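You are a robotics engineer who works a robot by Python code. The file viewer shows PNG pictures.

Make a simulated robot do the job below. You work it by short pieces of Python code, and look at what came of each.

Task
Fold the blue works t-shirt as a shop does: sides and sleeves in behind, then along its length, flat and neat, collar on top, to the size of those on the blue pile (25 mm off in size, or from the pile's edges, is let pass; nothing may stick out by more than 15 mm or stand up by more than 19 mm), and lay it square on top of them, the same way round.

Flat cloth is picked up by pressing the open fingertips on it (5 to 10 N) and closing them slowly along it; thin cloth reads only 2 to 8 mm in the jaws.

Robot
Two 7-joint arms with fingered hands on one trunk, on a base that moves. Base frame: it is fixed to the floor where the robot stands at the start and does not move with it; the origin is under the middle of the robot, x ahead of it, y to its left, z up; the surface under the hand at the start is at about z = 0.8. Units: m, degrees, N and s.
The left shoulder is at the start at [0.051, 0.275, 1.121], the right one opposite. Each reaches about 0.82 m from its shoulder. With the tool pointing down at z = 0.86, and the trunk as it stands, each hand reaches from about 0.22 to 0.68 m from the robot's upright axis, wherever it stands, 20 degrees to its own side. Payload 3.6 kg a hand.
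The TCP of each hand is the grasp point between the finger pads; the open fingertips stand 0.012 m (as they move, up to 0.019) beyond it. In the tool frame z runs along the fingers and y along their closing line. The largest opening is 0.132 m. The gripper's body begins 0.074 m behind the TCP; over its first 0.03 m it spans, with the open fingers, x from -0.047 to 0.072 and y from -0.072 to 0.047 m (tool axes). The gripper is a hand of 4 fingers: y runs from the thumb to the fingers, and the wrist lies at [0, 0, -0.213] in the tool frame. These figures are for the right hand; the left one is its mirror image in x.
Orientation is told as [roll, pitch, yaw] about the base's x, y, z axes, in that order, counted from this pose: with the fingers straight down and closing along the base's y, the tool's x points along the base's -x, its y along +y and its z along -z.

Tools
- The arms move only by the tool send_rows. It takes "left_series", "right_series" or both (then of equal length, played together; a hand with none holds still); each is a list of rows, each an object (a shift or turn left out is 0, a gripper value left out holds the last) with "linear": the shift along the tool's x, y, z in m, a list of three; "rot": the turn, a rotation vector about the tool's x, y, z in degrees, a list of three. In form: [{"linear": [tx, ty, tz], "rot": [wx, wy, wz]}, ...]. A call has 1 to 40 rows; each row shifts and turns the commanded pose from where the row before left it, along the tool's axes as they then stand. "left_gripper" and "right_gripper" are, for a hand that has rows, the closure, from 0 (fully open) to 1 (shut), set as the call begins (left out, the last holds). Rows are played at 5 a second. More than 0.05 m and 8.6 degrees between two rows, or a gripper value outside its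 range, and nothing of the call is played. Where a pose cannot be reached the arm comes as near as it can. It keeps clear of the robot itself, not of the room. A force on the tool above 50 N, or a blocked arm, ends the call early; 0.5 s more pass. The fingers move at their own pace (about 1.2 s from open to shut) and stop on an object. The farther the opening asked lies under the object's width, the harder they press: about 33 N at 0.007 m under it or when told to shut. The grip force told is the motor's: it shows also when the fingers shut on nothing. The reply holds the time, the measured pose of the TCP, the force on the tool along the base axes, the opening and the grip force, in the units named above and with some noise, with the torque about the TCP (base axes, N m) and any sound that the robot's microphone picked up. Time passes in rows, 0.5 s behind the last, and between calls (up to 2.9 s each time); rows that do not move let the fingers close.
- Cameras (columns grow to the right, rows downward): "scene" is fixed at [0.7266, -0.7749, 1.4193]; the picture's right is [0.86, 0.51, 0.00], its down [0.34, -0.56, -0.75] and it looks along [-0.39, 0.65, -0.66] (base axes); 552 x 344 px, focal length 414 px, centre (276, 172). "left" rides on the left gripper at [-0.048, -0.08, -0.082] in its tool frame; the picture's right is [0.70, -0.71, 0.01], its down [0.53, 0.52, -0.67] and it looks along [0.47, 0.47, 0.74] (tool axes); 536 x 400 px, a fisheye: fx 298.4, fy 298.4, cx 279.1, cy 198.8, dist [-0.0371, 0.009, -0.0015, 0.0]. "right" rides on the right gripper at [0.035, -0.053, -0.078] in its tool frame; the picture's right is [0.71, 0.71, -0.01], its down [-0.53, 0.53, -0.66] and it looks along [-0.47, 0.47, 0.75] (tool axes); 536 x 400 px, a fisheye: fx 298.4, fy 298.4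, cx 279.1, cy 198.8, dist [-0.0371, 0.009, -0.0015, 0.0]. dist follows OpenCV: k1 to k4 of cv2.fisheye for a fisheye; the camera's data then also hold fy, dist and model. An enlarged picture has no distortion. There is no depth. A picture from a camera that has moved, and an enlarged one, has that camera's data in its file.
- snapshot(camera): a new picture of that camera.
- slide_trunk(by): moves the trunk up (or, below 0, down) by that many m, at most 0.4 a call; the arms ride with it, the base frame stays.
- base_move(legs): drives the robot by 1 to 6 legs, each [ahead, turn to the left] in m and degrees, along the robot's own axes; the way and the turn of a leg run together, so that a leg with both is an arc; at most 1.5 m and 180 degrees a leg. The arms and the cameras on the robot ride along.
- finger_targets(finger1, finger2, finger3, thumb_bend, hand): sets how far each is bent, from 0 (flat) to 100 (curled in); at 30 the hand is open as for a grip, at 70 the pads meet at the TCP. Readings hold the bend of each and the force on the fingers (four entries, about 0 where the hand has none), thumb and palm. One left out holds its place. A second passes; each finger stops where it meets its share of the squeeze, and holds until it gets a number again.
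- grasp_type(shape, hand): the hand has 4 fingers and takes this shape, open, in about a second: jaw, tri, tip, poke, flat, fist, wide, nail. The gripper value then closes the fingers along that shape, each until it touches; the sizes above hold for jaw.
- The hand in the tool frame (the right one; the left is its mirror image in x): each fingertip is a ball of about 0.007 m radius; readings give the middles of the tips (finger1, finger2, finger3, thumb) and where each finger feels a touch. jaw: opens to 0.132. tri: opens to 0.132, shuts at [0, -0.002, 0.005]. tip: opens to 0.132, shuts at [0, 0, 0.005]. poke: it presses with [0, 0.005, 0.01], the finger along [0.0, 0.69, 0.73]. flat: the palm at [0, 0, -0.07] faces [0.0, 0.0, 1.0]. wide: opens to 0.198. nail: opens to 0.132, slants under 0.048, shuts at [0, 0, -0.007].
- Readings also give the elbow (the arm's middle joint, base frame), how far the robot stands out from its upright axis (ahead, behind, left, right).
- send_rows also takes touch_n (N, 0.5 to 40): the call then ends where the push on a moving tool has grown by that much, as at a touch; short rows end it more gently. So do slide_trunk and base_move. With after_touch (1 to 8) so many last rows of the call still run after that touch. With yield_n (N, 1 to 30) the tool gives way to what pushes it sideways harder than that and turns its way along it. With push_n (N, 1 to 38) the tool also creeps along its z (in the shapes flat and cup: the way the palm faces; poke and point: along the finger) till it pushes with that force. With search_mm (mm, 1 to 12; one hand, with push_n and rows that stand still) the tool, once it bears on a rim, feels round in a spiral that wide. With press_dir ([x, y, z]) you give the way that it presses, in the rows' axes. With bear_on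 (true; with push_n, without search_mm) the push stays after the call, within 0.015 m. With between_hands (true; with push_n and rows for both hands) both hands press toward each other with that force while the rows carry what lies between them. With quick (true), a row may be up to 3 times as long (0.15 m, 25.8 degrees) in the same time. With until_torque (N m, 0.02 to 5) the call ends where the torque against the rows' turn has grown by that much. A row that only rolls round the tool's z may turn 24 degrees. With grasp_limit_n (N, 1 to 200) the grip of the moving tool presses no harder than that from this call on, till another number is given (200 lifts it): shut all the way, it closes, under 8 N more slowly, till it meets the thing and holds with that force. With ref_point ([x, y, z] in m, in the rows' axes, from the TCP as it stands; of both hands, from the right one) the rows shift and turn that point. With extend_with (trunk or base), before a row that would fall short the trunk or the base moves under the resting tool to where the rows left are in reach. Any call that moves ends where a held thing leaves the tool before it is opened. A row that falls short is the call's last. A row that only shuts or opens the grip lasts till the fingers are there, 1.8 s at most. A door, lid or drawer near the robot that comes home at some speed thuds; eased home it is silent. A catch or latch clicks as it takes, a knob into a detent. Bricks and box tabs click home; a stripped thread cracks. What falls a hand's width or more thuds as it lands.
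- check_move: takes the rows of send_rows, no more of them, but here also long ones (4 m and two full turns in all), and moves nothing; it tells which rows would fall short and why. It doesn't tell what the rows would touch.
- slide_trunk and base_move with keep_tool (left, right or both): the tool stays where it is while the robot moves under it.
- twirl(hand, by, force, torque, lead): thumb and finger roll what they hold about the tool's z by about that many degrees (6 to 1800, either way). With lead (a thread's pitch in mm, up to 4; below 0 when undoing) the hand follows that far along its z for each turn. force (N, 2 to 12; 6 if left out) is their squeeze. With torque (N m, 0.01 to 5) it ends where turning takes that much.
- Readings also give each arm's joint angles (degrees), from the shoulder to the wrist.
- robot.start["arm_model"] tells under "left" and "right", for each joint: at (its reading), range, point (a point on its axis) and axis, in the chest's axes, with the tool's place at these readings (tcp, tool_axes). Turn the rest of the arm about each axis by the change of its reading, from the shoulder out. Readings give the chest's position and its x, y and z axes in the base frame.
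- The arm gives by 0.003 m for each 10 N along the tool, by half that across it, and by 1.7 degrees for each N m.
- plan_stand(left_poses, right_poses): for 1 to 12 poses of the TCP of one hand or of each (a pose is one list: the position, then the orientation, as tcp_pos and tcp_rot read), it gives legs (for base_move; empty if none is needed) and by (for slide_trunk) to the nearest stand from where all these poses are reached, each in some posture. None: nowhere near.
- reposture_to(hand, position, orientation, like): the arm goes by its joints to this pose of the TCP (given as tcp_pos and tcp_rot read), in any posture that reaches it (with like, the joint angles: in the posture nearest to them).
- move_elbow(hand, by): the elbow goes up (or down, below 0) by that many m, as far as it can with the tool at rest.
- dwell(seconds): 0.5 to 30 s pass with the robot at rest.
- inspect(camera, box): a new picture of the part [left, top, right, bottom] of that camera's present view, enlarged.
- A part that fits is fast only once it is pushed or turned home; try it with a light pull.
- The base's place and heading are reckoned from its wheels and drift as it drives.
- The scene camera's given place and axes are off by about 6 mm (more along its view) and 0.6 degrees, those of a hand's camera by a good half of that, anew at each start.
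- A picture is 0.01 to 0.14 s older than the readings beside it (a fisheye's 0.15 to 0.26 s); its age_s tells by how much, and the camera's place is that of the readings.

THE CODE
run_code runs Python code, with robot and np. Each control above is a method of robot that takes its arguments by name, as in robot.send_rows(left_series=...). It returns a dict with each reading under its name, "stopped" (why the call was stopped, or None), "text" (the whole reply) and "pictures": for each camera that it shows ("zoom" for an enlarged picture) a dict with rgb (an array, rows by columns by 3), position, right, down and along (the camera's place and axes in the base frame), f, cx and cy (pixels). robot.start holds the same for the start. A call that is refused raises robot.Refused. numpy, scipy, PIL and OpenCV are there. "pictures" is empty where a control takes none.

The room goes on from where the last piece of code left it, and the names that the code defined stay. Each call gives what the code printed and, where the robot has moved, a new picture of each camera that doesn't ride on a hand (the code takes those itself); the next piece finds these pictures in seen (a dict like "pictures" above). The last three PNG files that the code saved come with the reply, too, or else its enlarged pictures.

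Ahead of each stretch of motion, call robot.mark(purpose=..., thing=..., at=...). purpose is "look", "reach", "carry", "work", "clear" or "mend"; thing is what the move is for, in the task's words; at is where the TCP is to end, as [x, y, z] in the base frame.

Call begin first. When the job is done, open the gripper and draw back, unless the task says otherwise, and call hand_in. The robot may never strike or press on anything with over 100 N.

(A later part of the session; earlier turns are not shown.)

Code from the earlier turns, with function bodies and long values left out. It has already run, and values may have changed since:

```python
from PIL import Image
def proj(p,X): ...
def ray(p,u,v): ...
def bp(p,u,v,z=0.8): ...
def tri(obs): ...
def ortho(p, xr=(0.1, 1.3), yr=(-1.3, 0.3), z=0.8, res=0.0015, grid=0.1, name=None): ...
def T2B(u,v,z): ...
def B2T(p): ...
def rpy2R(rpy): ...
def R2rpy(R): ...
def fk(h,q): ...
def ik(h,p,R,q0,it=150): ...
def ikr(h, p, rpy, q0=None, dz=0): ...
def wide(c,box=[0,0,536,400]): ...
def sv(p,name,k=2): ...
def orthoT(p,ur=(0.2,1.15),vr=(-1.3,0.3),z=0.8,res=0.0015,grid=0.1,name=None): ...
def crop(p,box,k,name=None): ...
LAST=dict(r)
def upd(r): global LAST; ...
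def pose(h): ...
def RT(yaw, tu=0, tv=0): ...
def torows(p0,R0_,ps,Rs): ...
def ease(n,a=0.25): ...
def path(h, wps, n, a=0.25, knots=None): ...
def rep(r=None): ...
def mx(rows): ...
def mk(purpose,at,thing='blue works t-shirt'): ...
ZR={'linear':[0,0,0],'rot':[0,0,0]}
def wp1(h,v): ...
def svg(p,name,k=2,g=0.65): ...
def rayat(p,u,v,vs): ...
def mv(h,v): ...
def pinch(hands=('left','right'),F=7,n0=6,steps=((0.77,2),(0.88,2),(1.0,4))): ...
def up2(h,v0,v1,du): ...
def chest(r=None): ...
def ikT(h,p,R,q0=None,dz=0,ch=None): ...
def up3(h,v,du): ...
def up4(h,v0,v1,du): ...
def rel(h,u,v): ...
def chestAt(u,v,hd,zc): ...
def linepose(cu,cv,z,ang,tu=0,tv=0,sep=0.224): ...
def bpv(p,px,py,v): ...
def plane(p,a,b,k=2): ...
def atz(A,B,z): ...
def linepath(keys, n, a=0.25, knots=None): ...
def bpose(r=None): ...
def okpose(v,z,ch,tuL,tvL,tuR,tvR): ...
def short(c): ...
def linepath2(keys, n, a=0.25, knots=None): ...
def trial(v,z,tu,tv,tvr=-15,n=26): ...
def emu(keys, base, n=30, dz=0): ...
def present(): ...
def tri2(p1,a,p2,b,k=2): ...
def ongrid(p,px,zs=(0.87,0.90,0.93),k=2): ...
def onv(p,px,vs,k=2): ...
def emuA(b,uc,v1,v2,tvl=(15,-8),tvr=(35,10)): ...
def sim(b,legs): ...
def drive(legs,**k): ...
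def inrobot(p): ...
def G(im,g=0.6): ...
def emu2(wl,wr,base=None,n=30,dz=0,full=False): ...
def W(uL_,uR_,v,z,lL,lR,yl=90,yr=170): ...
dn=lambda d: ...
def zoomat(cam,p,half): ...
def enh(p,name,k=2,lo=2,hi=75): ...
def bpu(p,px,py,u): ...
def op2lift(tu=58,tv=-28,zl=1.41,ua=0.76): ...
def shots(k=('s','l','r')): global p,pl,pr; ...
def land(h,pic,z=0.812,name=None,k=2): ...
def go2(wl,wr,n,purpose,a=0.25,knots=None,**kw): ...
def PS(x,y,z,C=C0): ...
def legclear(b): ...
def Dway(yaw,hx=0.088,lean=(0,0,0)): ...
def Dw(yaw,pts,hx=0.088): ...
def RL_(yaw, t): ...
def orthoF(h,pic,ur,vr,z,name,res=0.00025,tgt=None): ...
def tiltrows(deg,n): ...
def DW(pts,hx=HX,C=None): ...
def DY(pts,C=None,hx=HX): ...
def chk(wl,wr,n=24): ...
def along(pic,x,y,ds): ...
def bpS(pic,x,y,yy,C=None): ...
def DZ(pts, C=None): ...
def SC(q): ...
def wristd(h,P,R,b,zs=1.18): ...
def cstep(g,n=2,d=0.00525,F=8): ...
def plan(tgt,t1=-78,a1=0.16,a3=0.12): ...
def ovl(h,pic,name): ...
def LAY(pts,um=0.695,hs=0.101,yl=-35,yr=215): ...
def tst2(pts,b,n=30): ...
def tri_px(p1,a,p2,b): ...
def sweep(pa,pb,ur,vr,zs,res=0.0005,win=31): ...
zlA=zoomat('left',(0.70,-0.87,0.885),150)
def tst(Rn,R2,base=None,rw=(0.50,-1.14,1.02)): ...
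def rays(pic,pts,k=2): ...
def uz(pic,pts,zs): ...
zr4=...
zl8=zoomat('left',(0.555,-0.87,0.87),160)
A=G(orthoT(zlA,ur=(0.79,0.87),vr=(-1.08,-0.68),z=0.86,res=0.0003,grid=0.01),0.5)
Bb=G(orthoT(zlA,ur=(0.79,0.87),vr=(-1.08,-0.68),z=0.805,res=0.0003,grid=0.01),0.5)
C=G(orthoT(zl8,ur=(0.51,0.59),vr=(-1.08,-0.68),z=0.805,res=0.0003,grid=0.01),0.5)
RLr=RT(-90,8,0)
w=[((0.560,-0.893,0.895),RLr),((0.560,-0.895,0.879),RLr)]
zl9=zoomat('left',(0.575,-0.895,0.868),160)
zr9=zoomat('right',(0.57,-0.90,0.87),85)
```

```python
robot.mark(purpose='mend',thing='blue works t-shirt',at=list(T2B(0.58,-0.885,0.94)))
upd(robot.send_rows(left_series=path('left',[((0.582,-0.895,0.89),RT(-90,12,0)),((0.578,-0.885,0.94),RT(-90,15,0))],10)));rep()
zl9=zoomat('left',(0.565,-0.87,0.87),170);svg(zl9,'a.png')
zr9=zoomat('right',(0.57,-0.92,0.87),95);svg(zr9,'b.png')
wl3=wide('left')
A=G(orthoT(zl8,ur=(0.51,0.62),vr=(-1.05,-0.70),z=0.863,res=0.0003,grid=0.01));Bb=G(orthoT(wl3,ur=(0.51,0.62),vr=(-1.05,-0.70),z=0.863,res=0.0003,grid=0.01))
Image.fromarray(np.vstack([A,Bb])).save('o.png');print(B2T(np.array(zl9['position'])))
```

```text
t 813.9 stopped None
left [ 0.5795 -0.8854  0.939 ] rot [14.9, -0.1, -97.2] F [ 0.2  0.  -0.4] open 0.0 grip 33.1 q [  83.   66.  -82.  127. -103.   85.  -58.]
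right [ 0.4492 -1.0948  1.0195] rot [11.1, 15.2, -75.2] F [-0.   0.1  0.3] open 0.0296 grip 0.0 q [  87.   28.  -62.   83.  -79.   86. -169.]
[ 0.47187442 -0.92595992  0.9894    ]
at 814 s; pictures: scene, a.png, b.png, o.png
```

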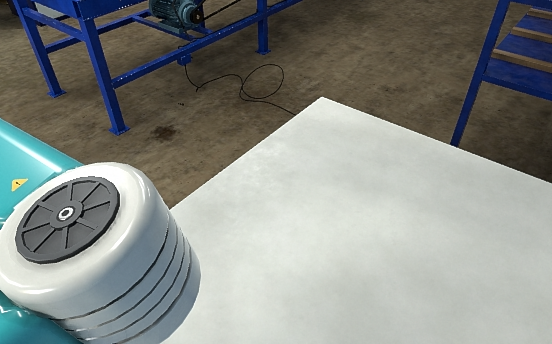

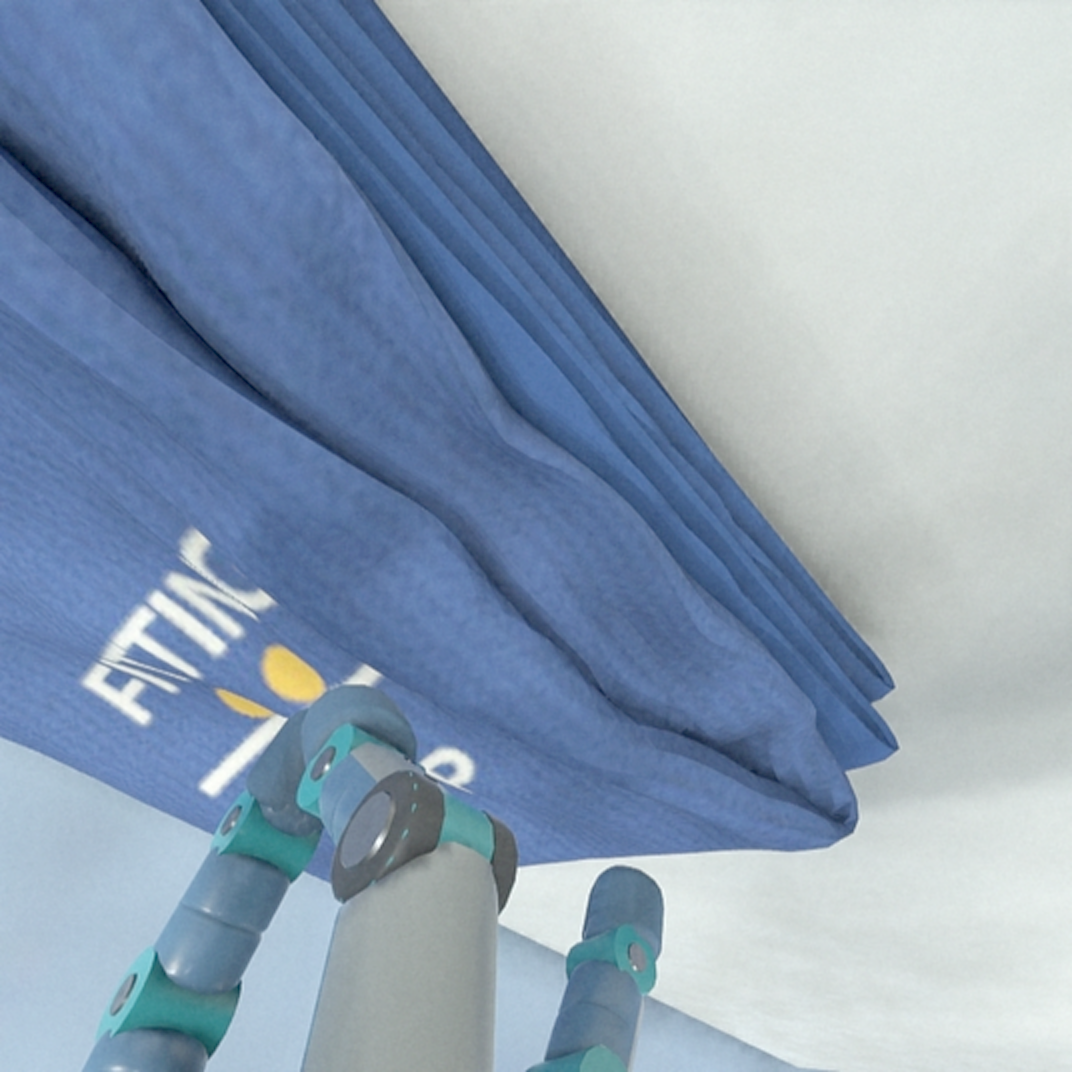

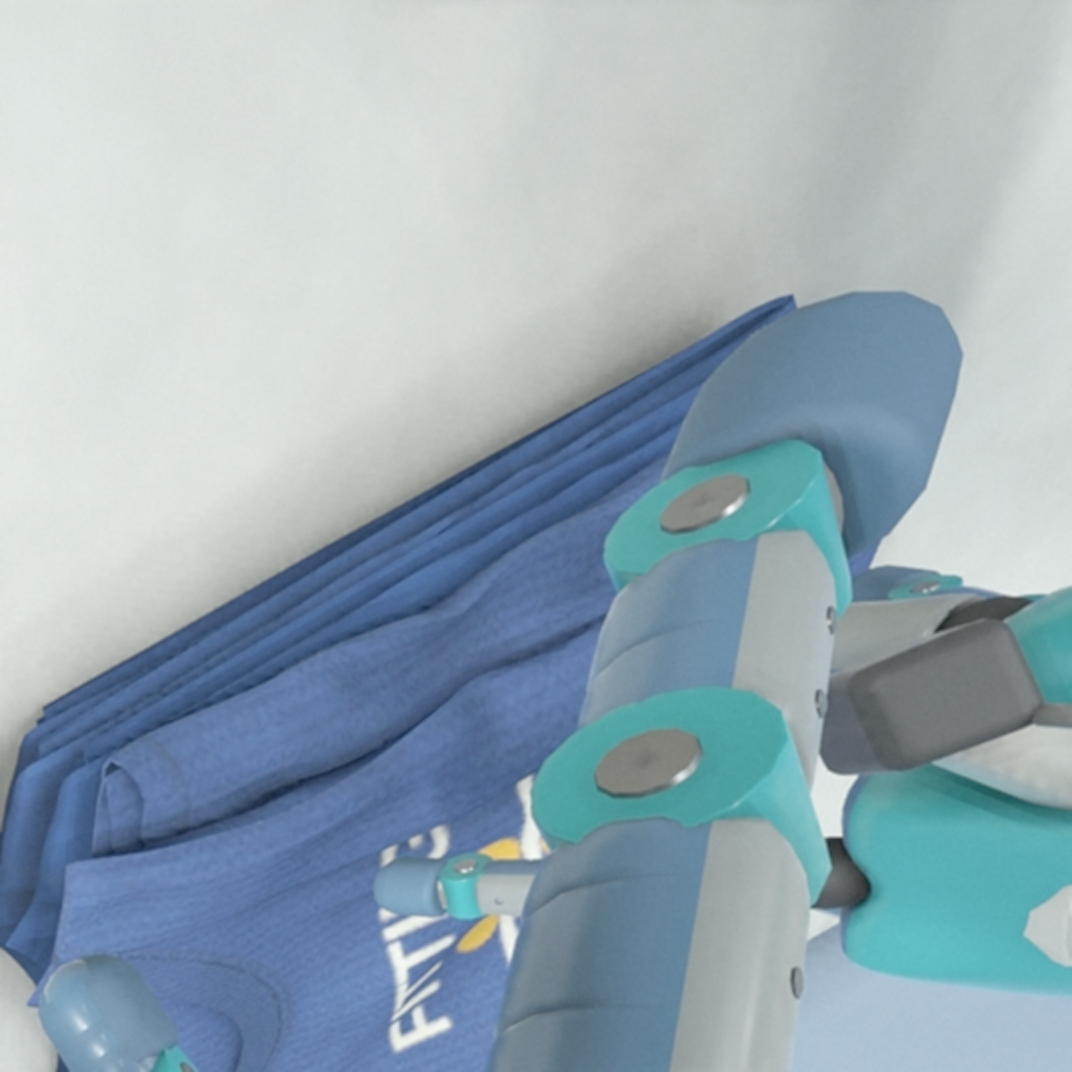

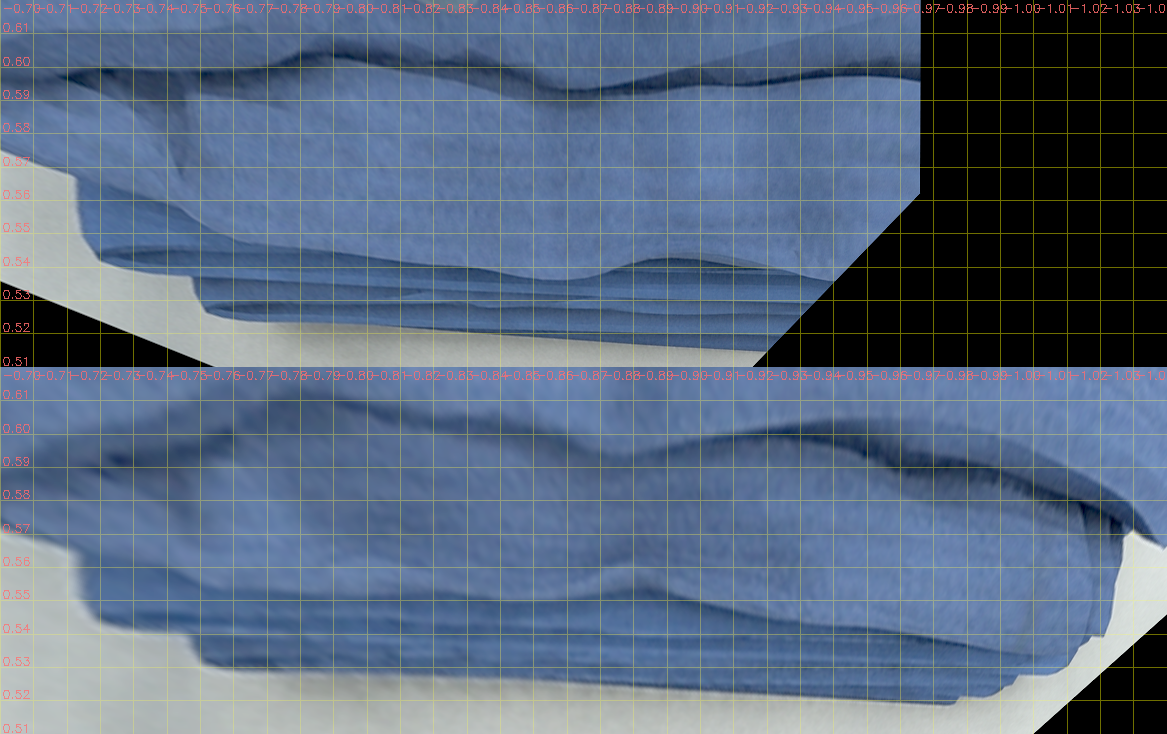

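```python
zrc=zoomat('right',(0.56,-1.01,0.87),50);svg(zrc,'b.png')
zlc=zoomat('left',(0.555,-1.0,0.87),90);svg(zlc,'a.png')
A=G(orthoT(zr4,ur=(0.51,0.62),vr=(-1.07,-0.80),z=0.865,res=0.0003,grid=0.01));Bb=G(orthoT(zr9,ur=(0.51,0.62),vr=(-1.07,-0.80),z=0.865,res=0.0003,grid=0.01))
Image.fromarray(np.vstack([A,Bb])).save('o.png');print(B2T(np.array(zr4['position'])),B2T(np.array(zr9['position'])))
```

```text
[ 0.41310763 -1.1541245   1.1129    ] [ 0.36223024 -1.10803772  1.1133    ]
at 814 s; pictures: b.png, a.png, o.png
```

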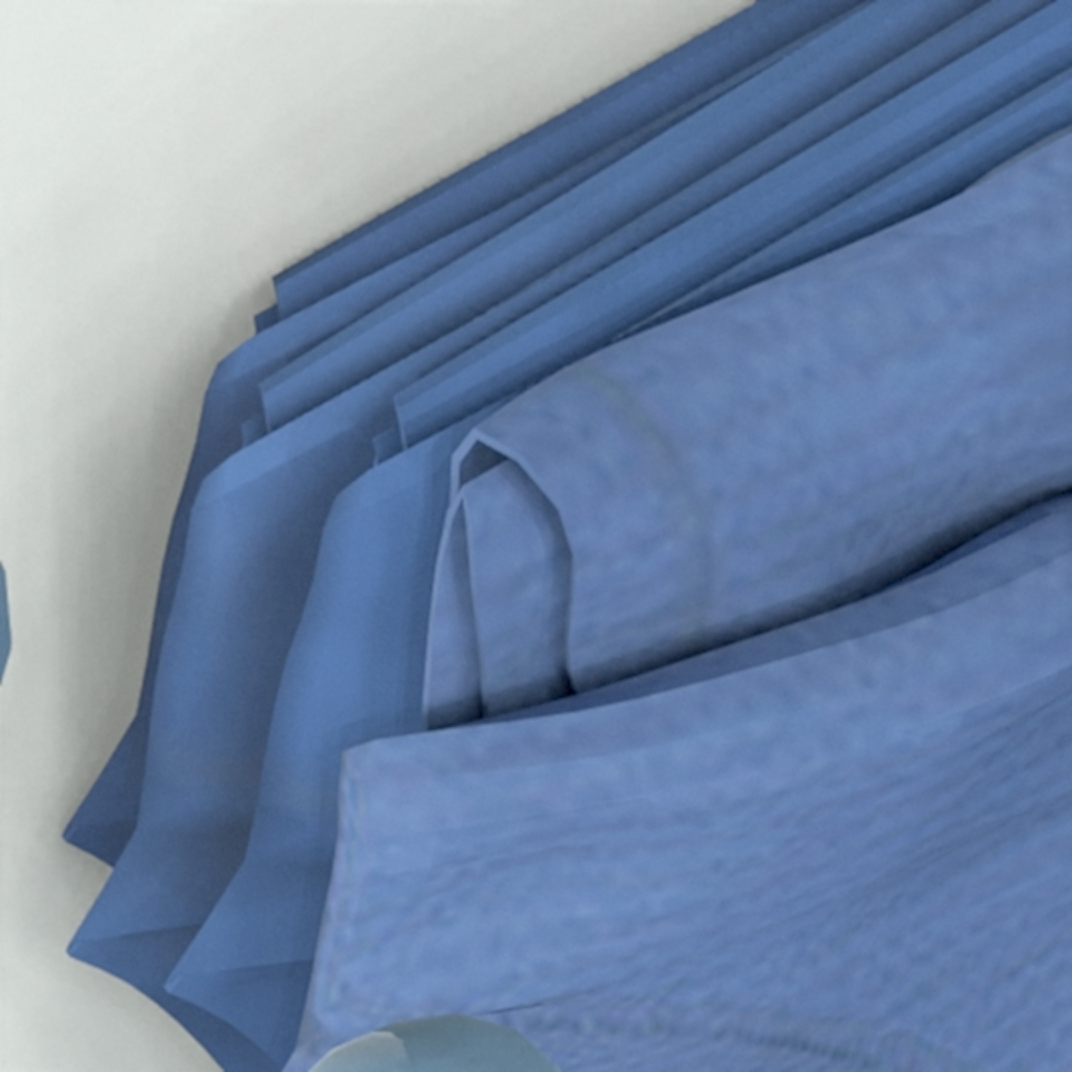

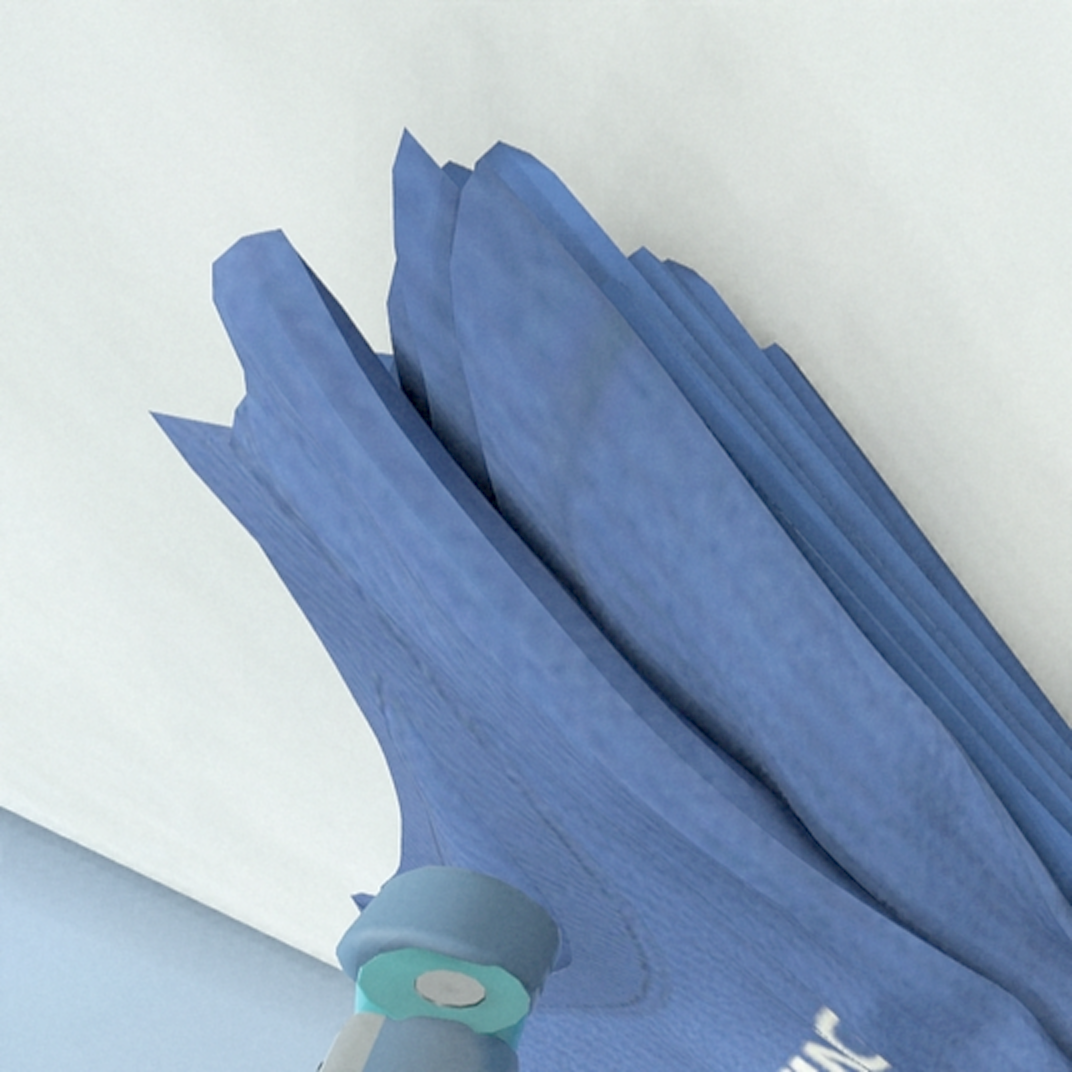

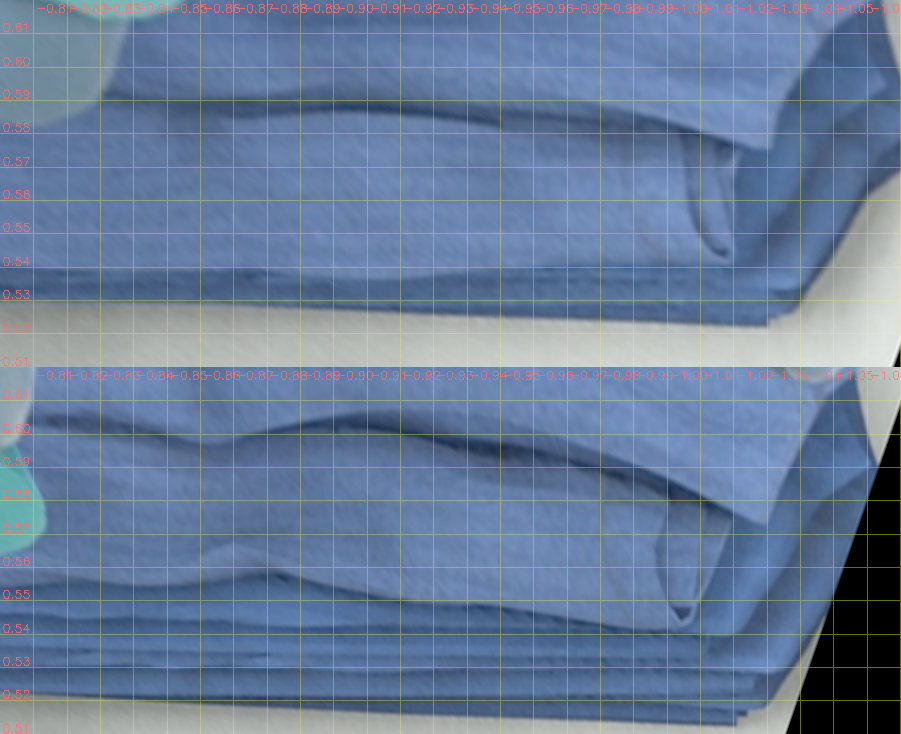

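```python
RLr=RT(-90,10,0)
w=[((0.556,-0.985,0.915),RLr),((0.556,-1.0,0.879),RLr)]
wr=[((0.445,-1.17,1.03),RT(280,5,18))]
ok=go2(w,wr,11,'mend')
if ok:
    upd(robot.send_rows(left_series=[{'linear':[0,0,0.003],'rot':[0,0,0]}]*4,touch_n=3));rep()
    zl9=zoomat('left',(0.56,-1.0,0.868),150);svg(zl9,'a.png')
    zr9=zoomat('right',(0.56,-1.0,0.87),60);svg(zr9,'b.png')
```

```text
11 [(0.02, 0.8), (0.009, 1.2)] OK
t 816.4 stopped None
left [ 0.556  -0.9997  0.8795] rot [10.2, 0.0, -97.1] F [0.6 0.3 0.3] open 0.0 grip 32.9 q [  82.   43.  -85.  103. -103.   81.  -60.]
right [ 0.4457 -1.1701  1.0305] rot [8.3, 16.5, -85.1] F [0.2 0.2 0.3] open 0.0296 grip 0.0 q [  87.   33.  -61.   76.  -77.   90. -171.]
t 817.8 stopped stopped in row 4 (left hand): the force on the tool changed by as much as was asked; the commanded pose now lies on the row's line, as far along as the tool got
left [ 0.5566 -0.9998  0.8743] rot [10.2, 0.0, -97.1] F [-0.9 -0.4  1.2] open 0.0 grip 33.0 q [  81.   43.  -85.  102. -104.   81.  -61.]
right [ 0.4453 -1.1699  1.0304] rot [8.3, 16.5, -85.1] F [-0.   0.1  0.2] open 0.0296 grip 0.1 q [  87.   33.  -61.   76.  -77.   90. -171.]
at 818 s; pictures: scene, a.png, b.png
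```

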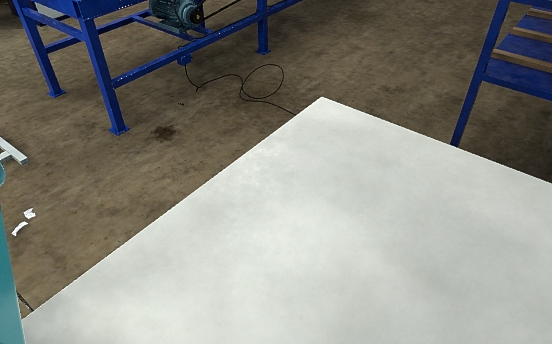

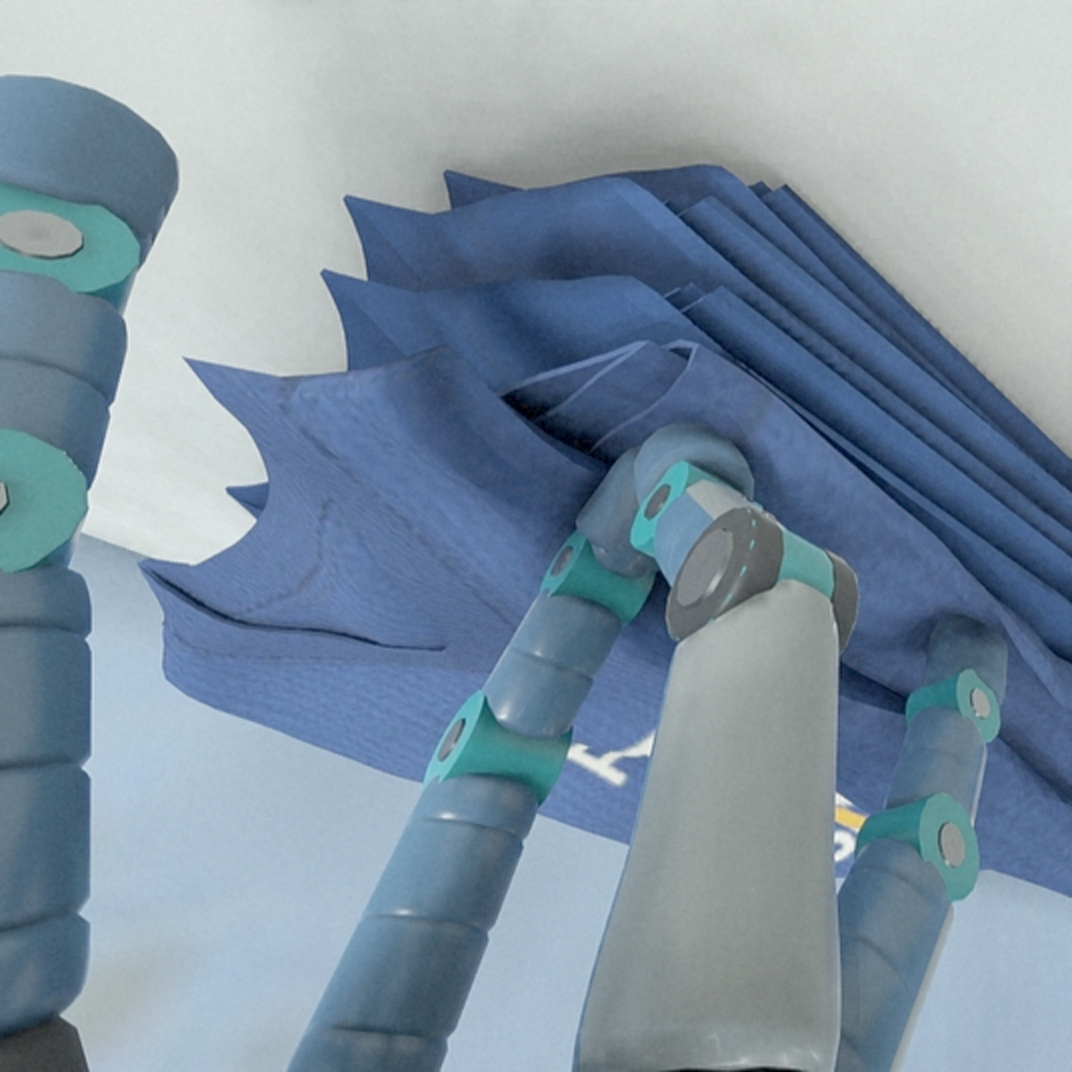

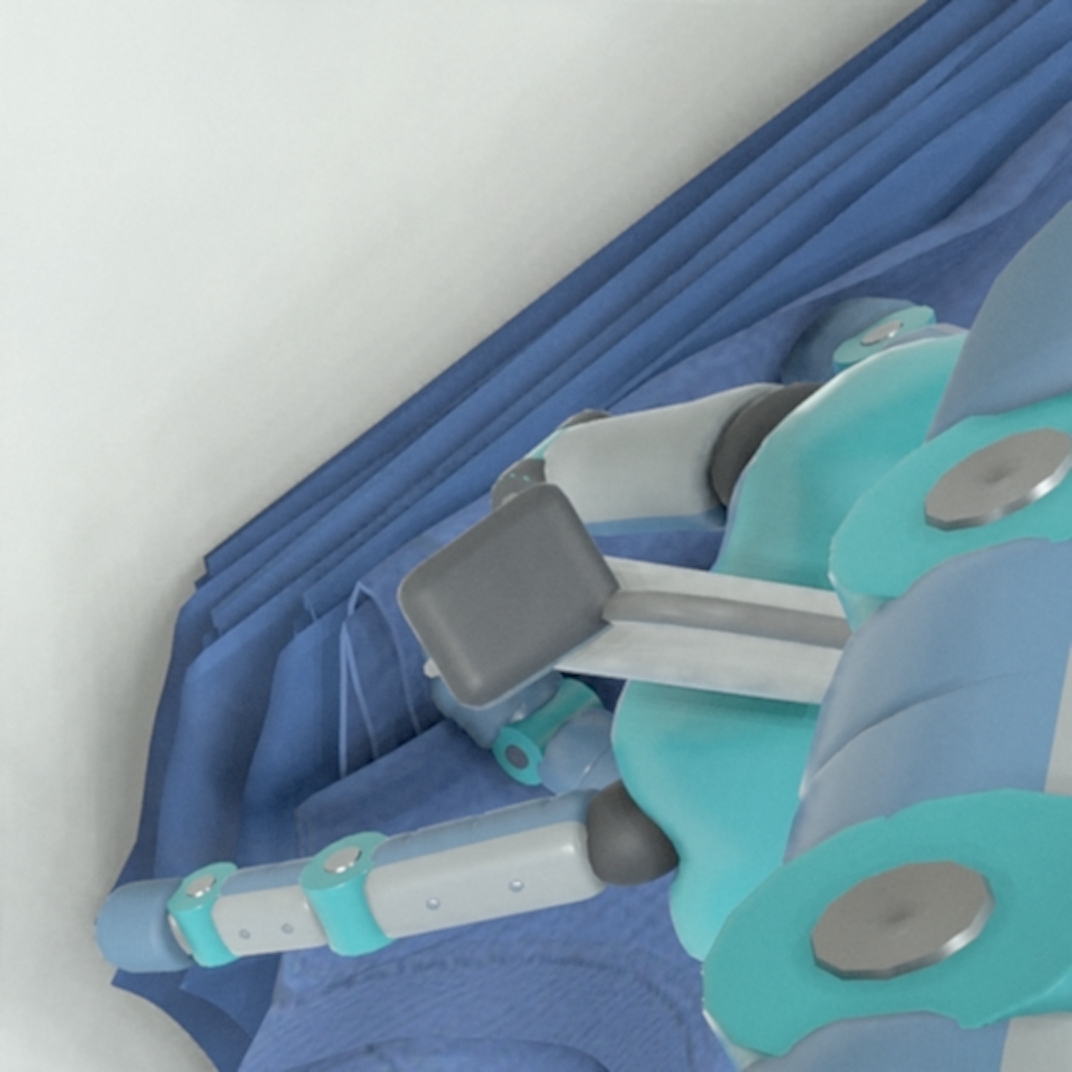

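```python
robot.mark(purpose='mend',thing='blue works t-shirt',at=list(T2B(0.585,-0.95,0.94)))
upd(robot.send_rows(left_series=path('left',[((0.575,-1.0,0.8735),RLr)],6)));rep()
upd(robot.send_rows(left_series=path('left',[((0.573,-1.0,0.892),RLr),((0.575,-0.985,0.925),RLr),((0.585,-0.945,0.94),RLr)],11),left_gripper=0.76));rep()
zl9=zoomat('left',(0.575,-0.95,0.875),170);svg(zl9,'a.png')
zr9=zoomat('right',(0.57,-0.97,0.87),75);svg(zr9,'b.png')
wl4=wide('left')
A=G(orthoT(wl4,ur=(0.51,0.64),vr=(-1.07,-0.72),z=0.863,res=0.0003,grid=0.01));Bb=G(orthoT(zr9,ur=(0.51,0.64),vr=(-1.07,-0.72),z=0.863,res=0.0003,grid=0.01))
Image.fromarray(np.vstack([A,Bb])).save('o.png');print(B2T(np.array(zl9['position'])),B2T(np.array(zr9['position'])))
```

```text
t 819.3 stopped None
left [ 0.5751 -0.9998  0.8732] rot [9.9, 0.0, -97.3] F [-1.7 -0.1  1.3] open 0.0 grip 32.9 q [  81.   44.  -85.  100. -103.   80.  -64.]
right [ 0.4454 -1.1702  1.0305] rot [8.3, 16.5, -85.1] F [0.3 0.2 0. ] open 0.0296 grip 0.0 q [  87.   33.  -61.   76.  -77.   90. -171.]
t 822.0 stopped None
left [ 0.5856 -0.945   0.939 ] rot [9.9, -0.1, -97.4] F [-0.3 -0.4 -0.1] open 0.0304 grip 0.0 q [ 84.  57. -81. 113. -97.  84. -65.]
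right [ 0.4457 -1.1702  1.0304] rot [8.3, 16.5, -85.1] F [0.2 0.1 0.2] open 0.0296 grip 0.0 q [  87.   33.  -61.   76.  -77.   90. -171.]
[ 0.48155306 -0.98581887  0.9993    ] [ 0.36310518 -1.17001679  1.1287    ]
at 822 s; pictures: scene, a.png, b.png, o.png
```

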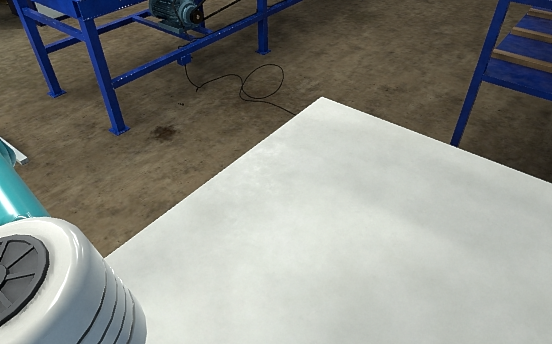

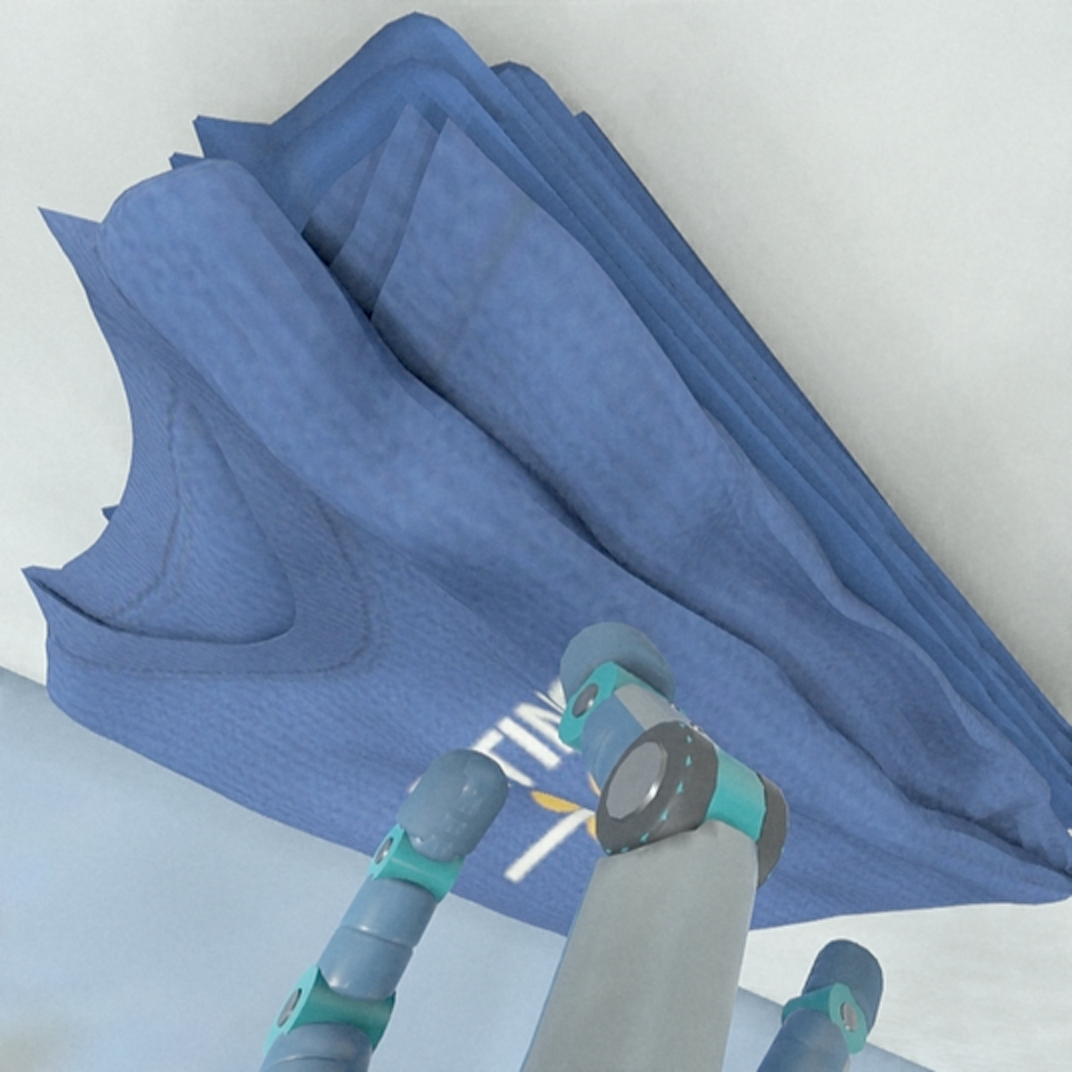

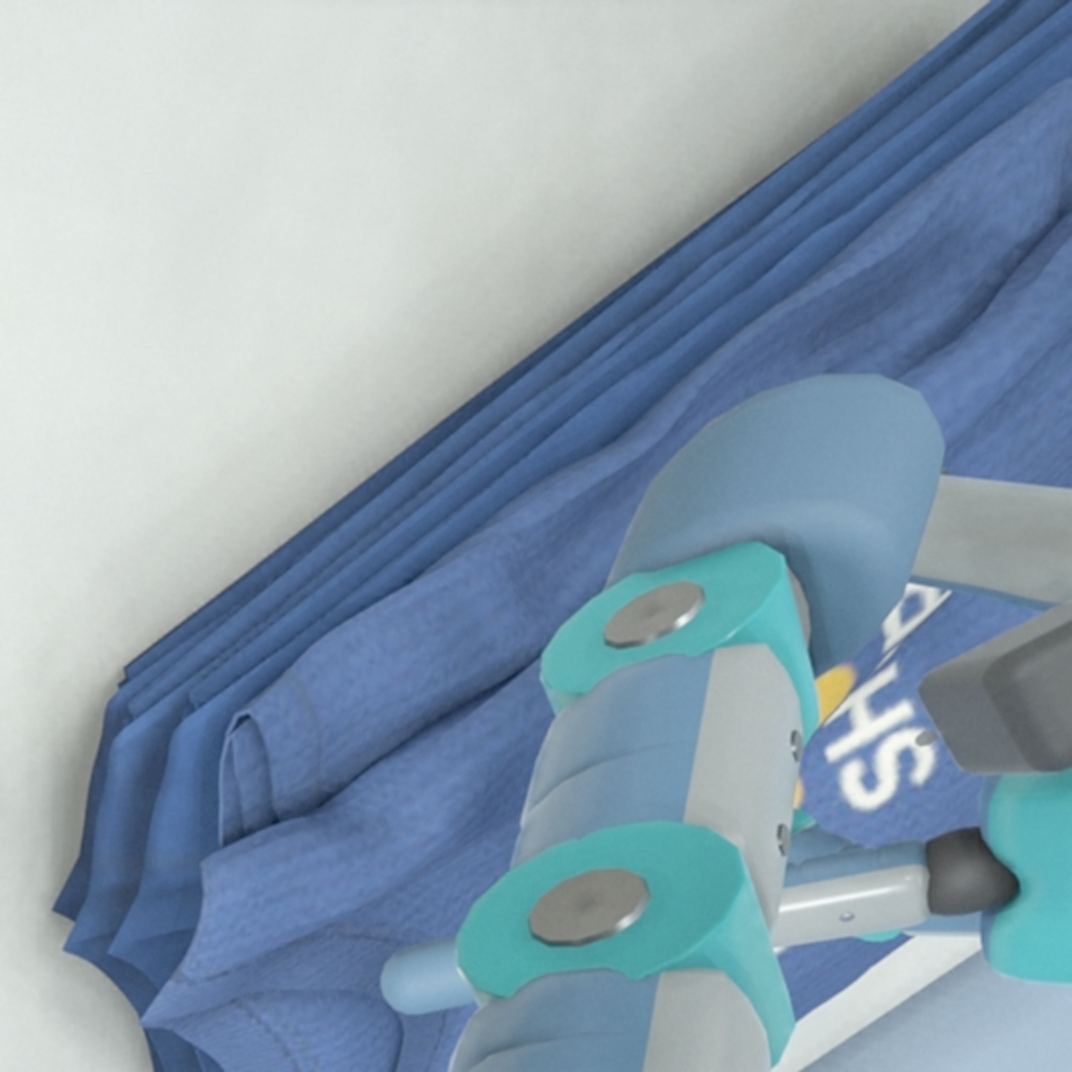

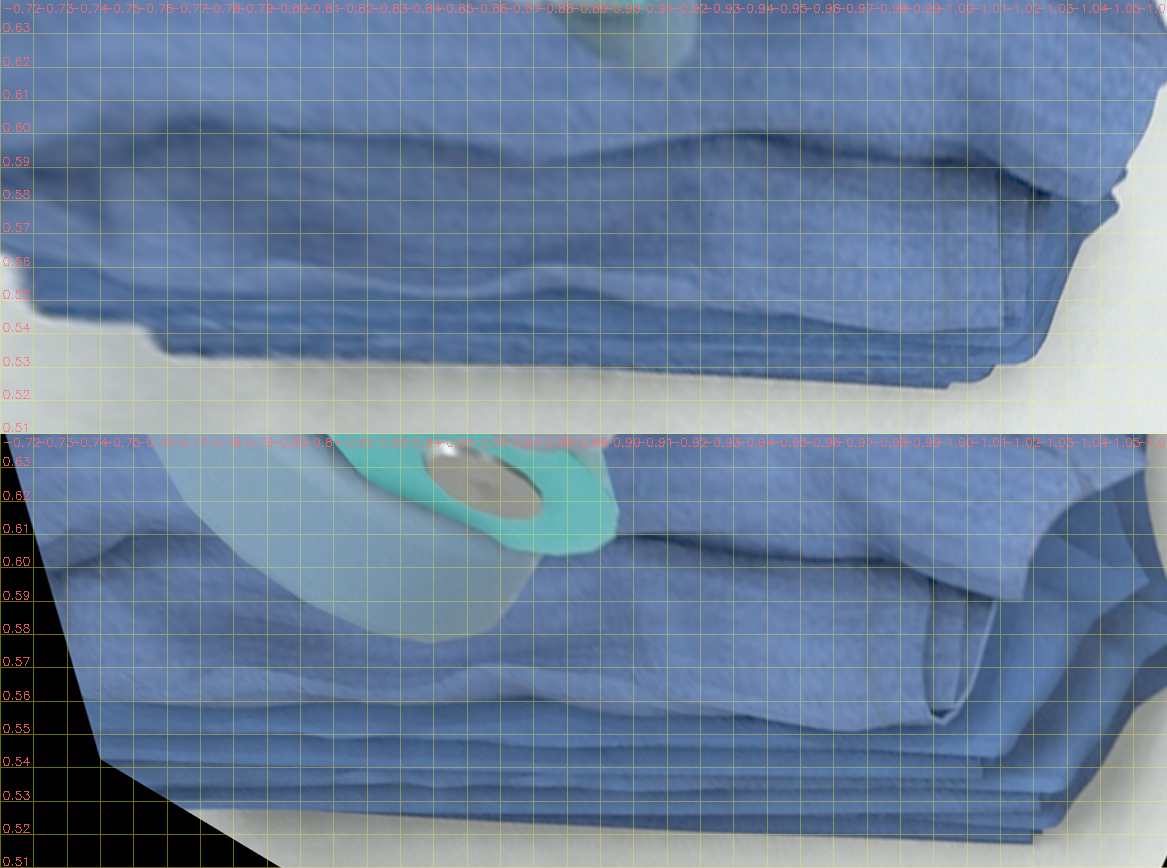

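```python
RLm=RT(-90,12,0)
robot.mark(purpose='mend',thing='blue works t-shirt',at=list(T2B(0.594,-0.925,0.889)))
upd(robot.send_rows(left_series=path('left',[((0.591,-0.928,0.91),RLm),((0.594,-0.925,0.889),RLm)],7)));rep()
zl9=zoomat('left',(0.595,-0.925,0.885),150);svg(zl9,'a.png')
zr9=zoomat('right',(0.58,-0.96,0.88),55);svg(zr9,'b.png')
```

```text
t 823.6 stopped None
left [ 0.5937 -0.9247  0.8894] rot [12.0, 0.2, -96.9] F [-0.5  0.   0.5] open 0.0304 grip 0.2 q [  79.   58.  -84.  115. -106.   81.  -63.]
right [ 0.4456 -1.1701  1.0304] rot [8.3, 16.5, -85.1] F [0.2 0.  0.2] open 0.0296 grip 0.1 q [  87.   33.  -61.   76.  -77.   90. -171.]
at 824 s; pictures: scene, a.png, b.png
```

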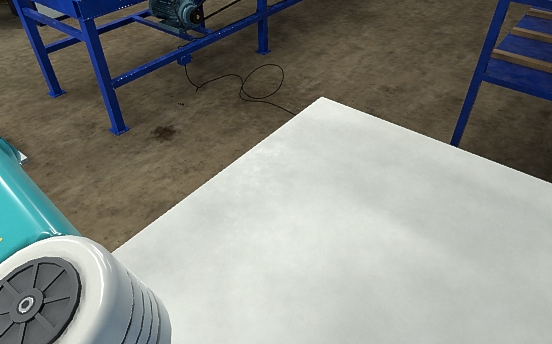

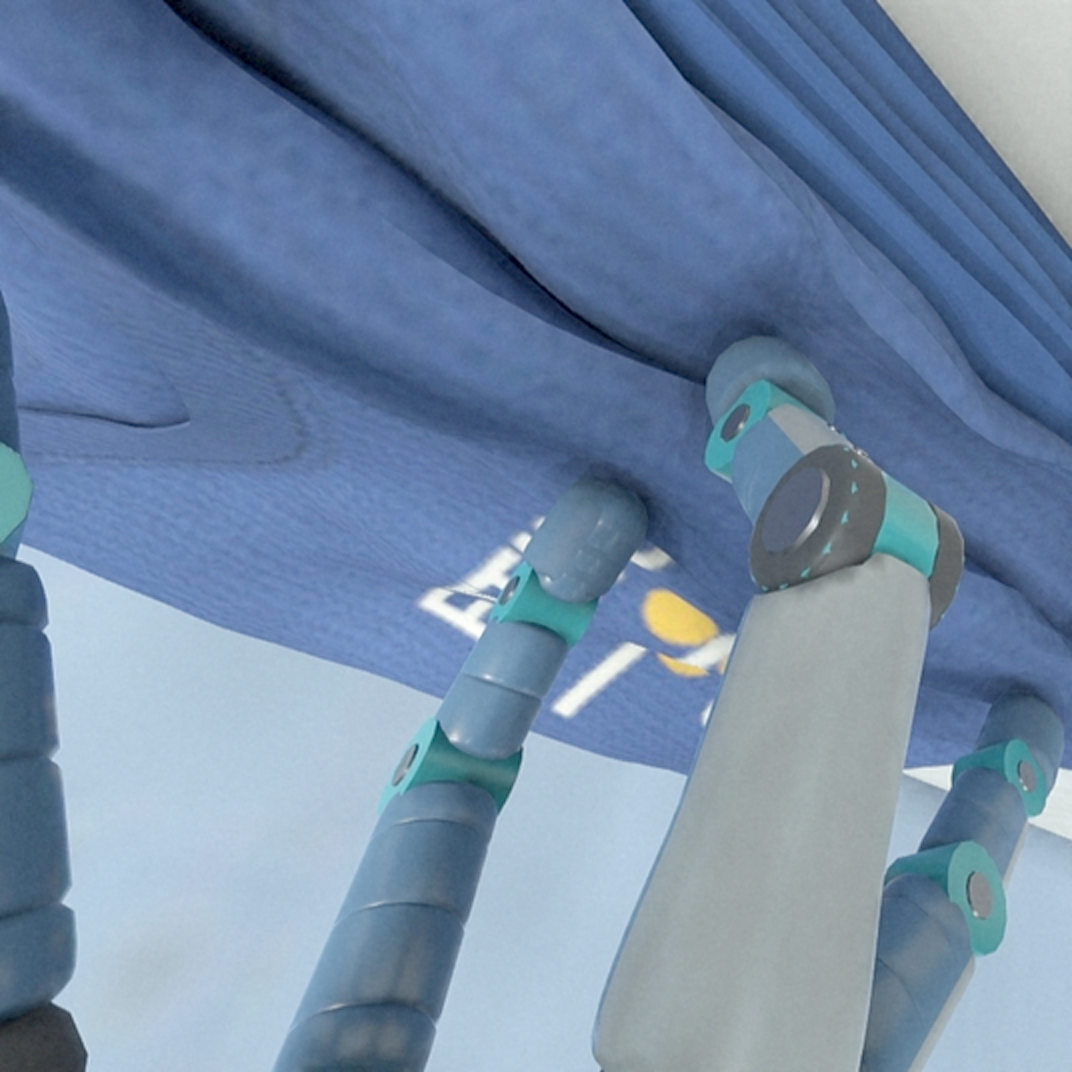

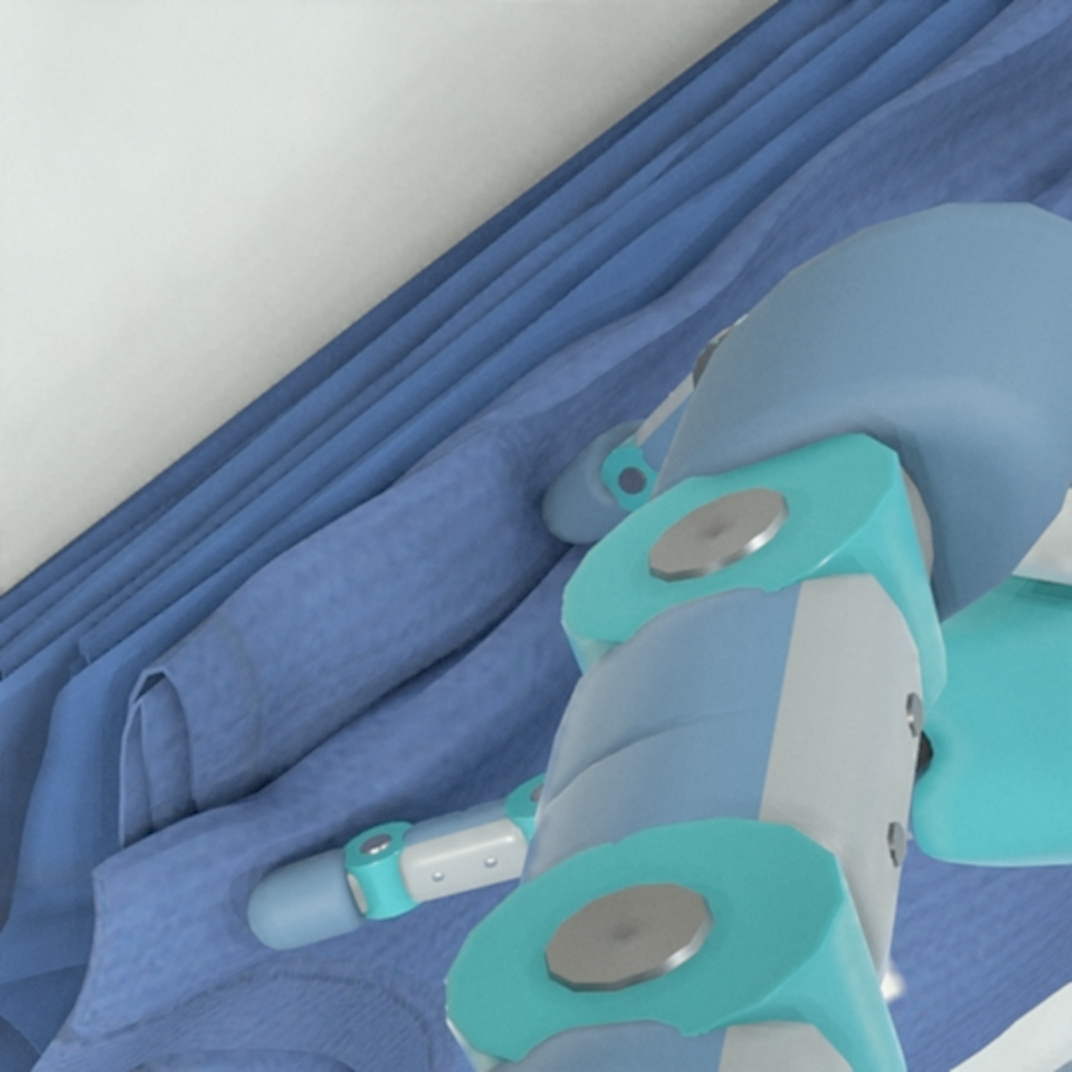

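```python
upd(robot.send_rows(left_series=[ZR]*2,left_gripper=0.88))
upd(robot.send_rows(left_series=[ZR]*4,left_gripper=1.0));rep()
if LAST['left_opening']>0.002:
    upd(robot.send_rows(left_series=path('left',[((0.589,-0.925,0.906),RLm)],4)));rep()
zl9=zoomat('left',(0.59,-0.925,0.89),160);svg(zl9,'a.png')
zr9=zoomat('right',(0.58,-0.96,0.88),55);svg(zr9,'b.png')
```

```text
t 826.1 stopped None
left [ 0.5938 -0.9247  0.8897] rot [12.0, 0.2, -96.9] F [-0.2 -0.   0.3] open 0.0152 grip 32.8 q [  79.   58.  -84.  115. -106.   81.  -63.]
right [ 0.4457 -1.1701  1.0304] rot [8.3, 16.5, -85.1] F [0.  0.  0.3] open 0.0296 grip 0.0 q [  87.   33.  -61.   76.  -77.   90. -171.]
t 827.3 stopped None
left [ 0.5889 -0.9254  0.9054] rot [12.0, 0.3, -97.4] F [-0.2 -0.2 -0.4] open 0.0152 grip 33.4 q [  80.   59.  -83.  116. -104.   82.  -63.]
right [ 0.4457 -1.1702  1.0304] rot [8.3, 16.5, -85.1] F [0.1 0.1 0.3] open 0.0296 grip 0.1 q [  87.   33.  -61.   76.  -77.   90. -171.]
at 827 s; pictures: scene, a.png, b.png
```

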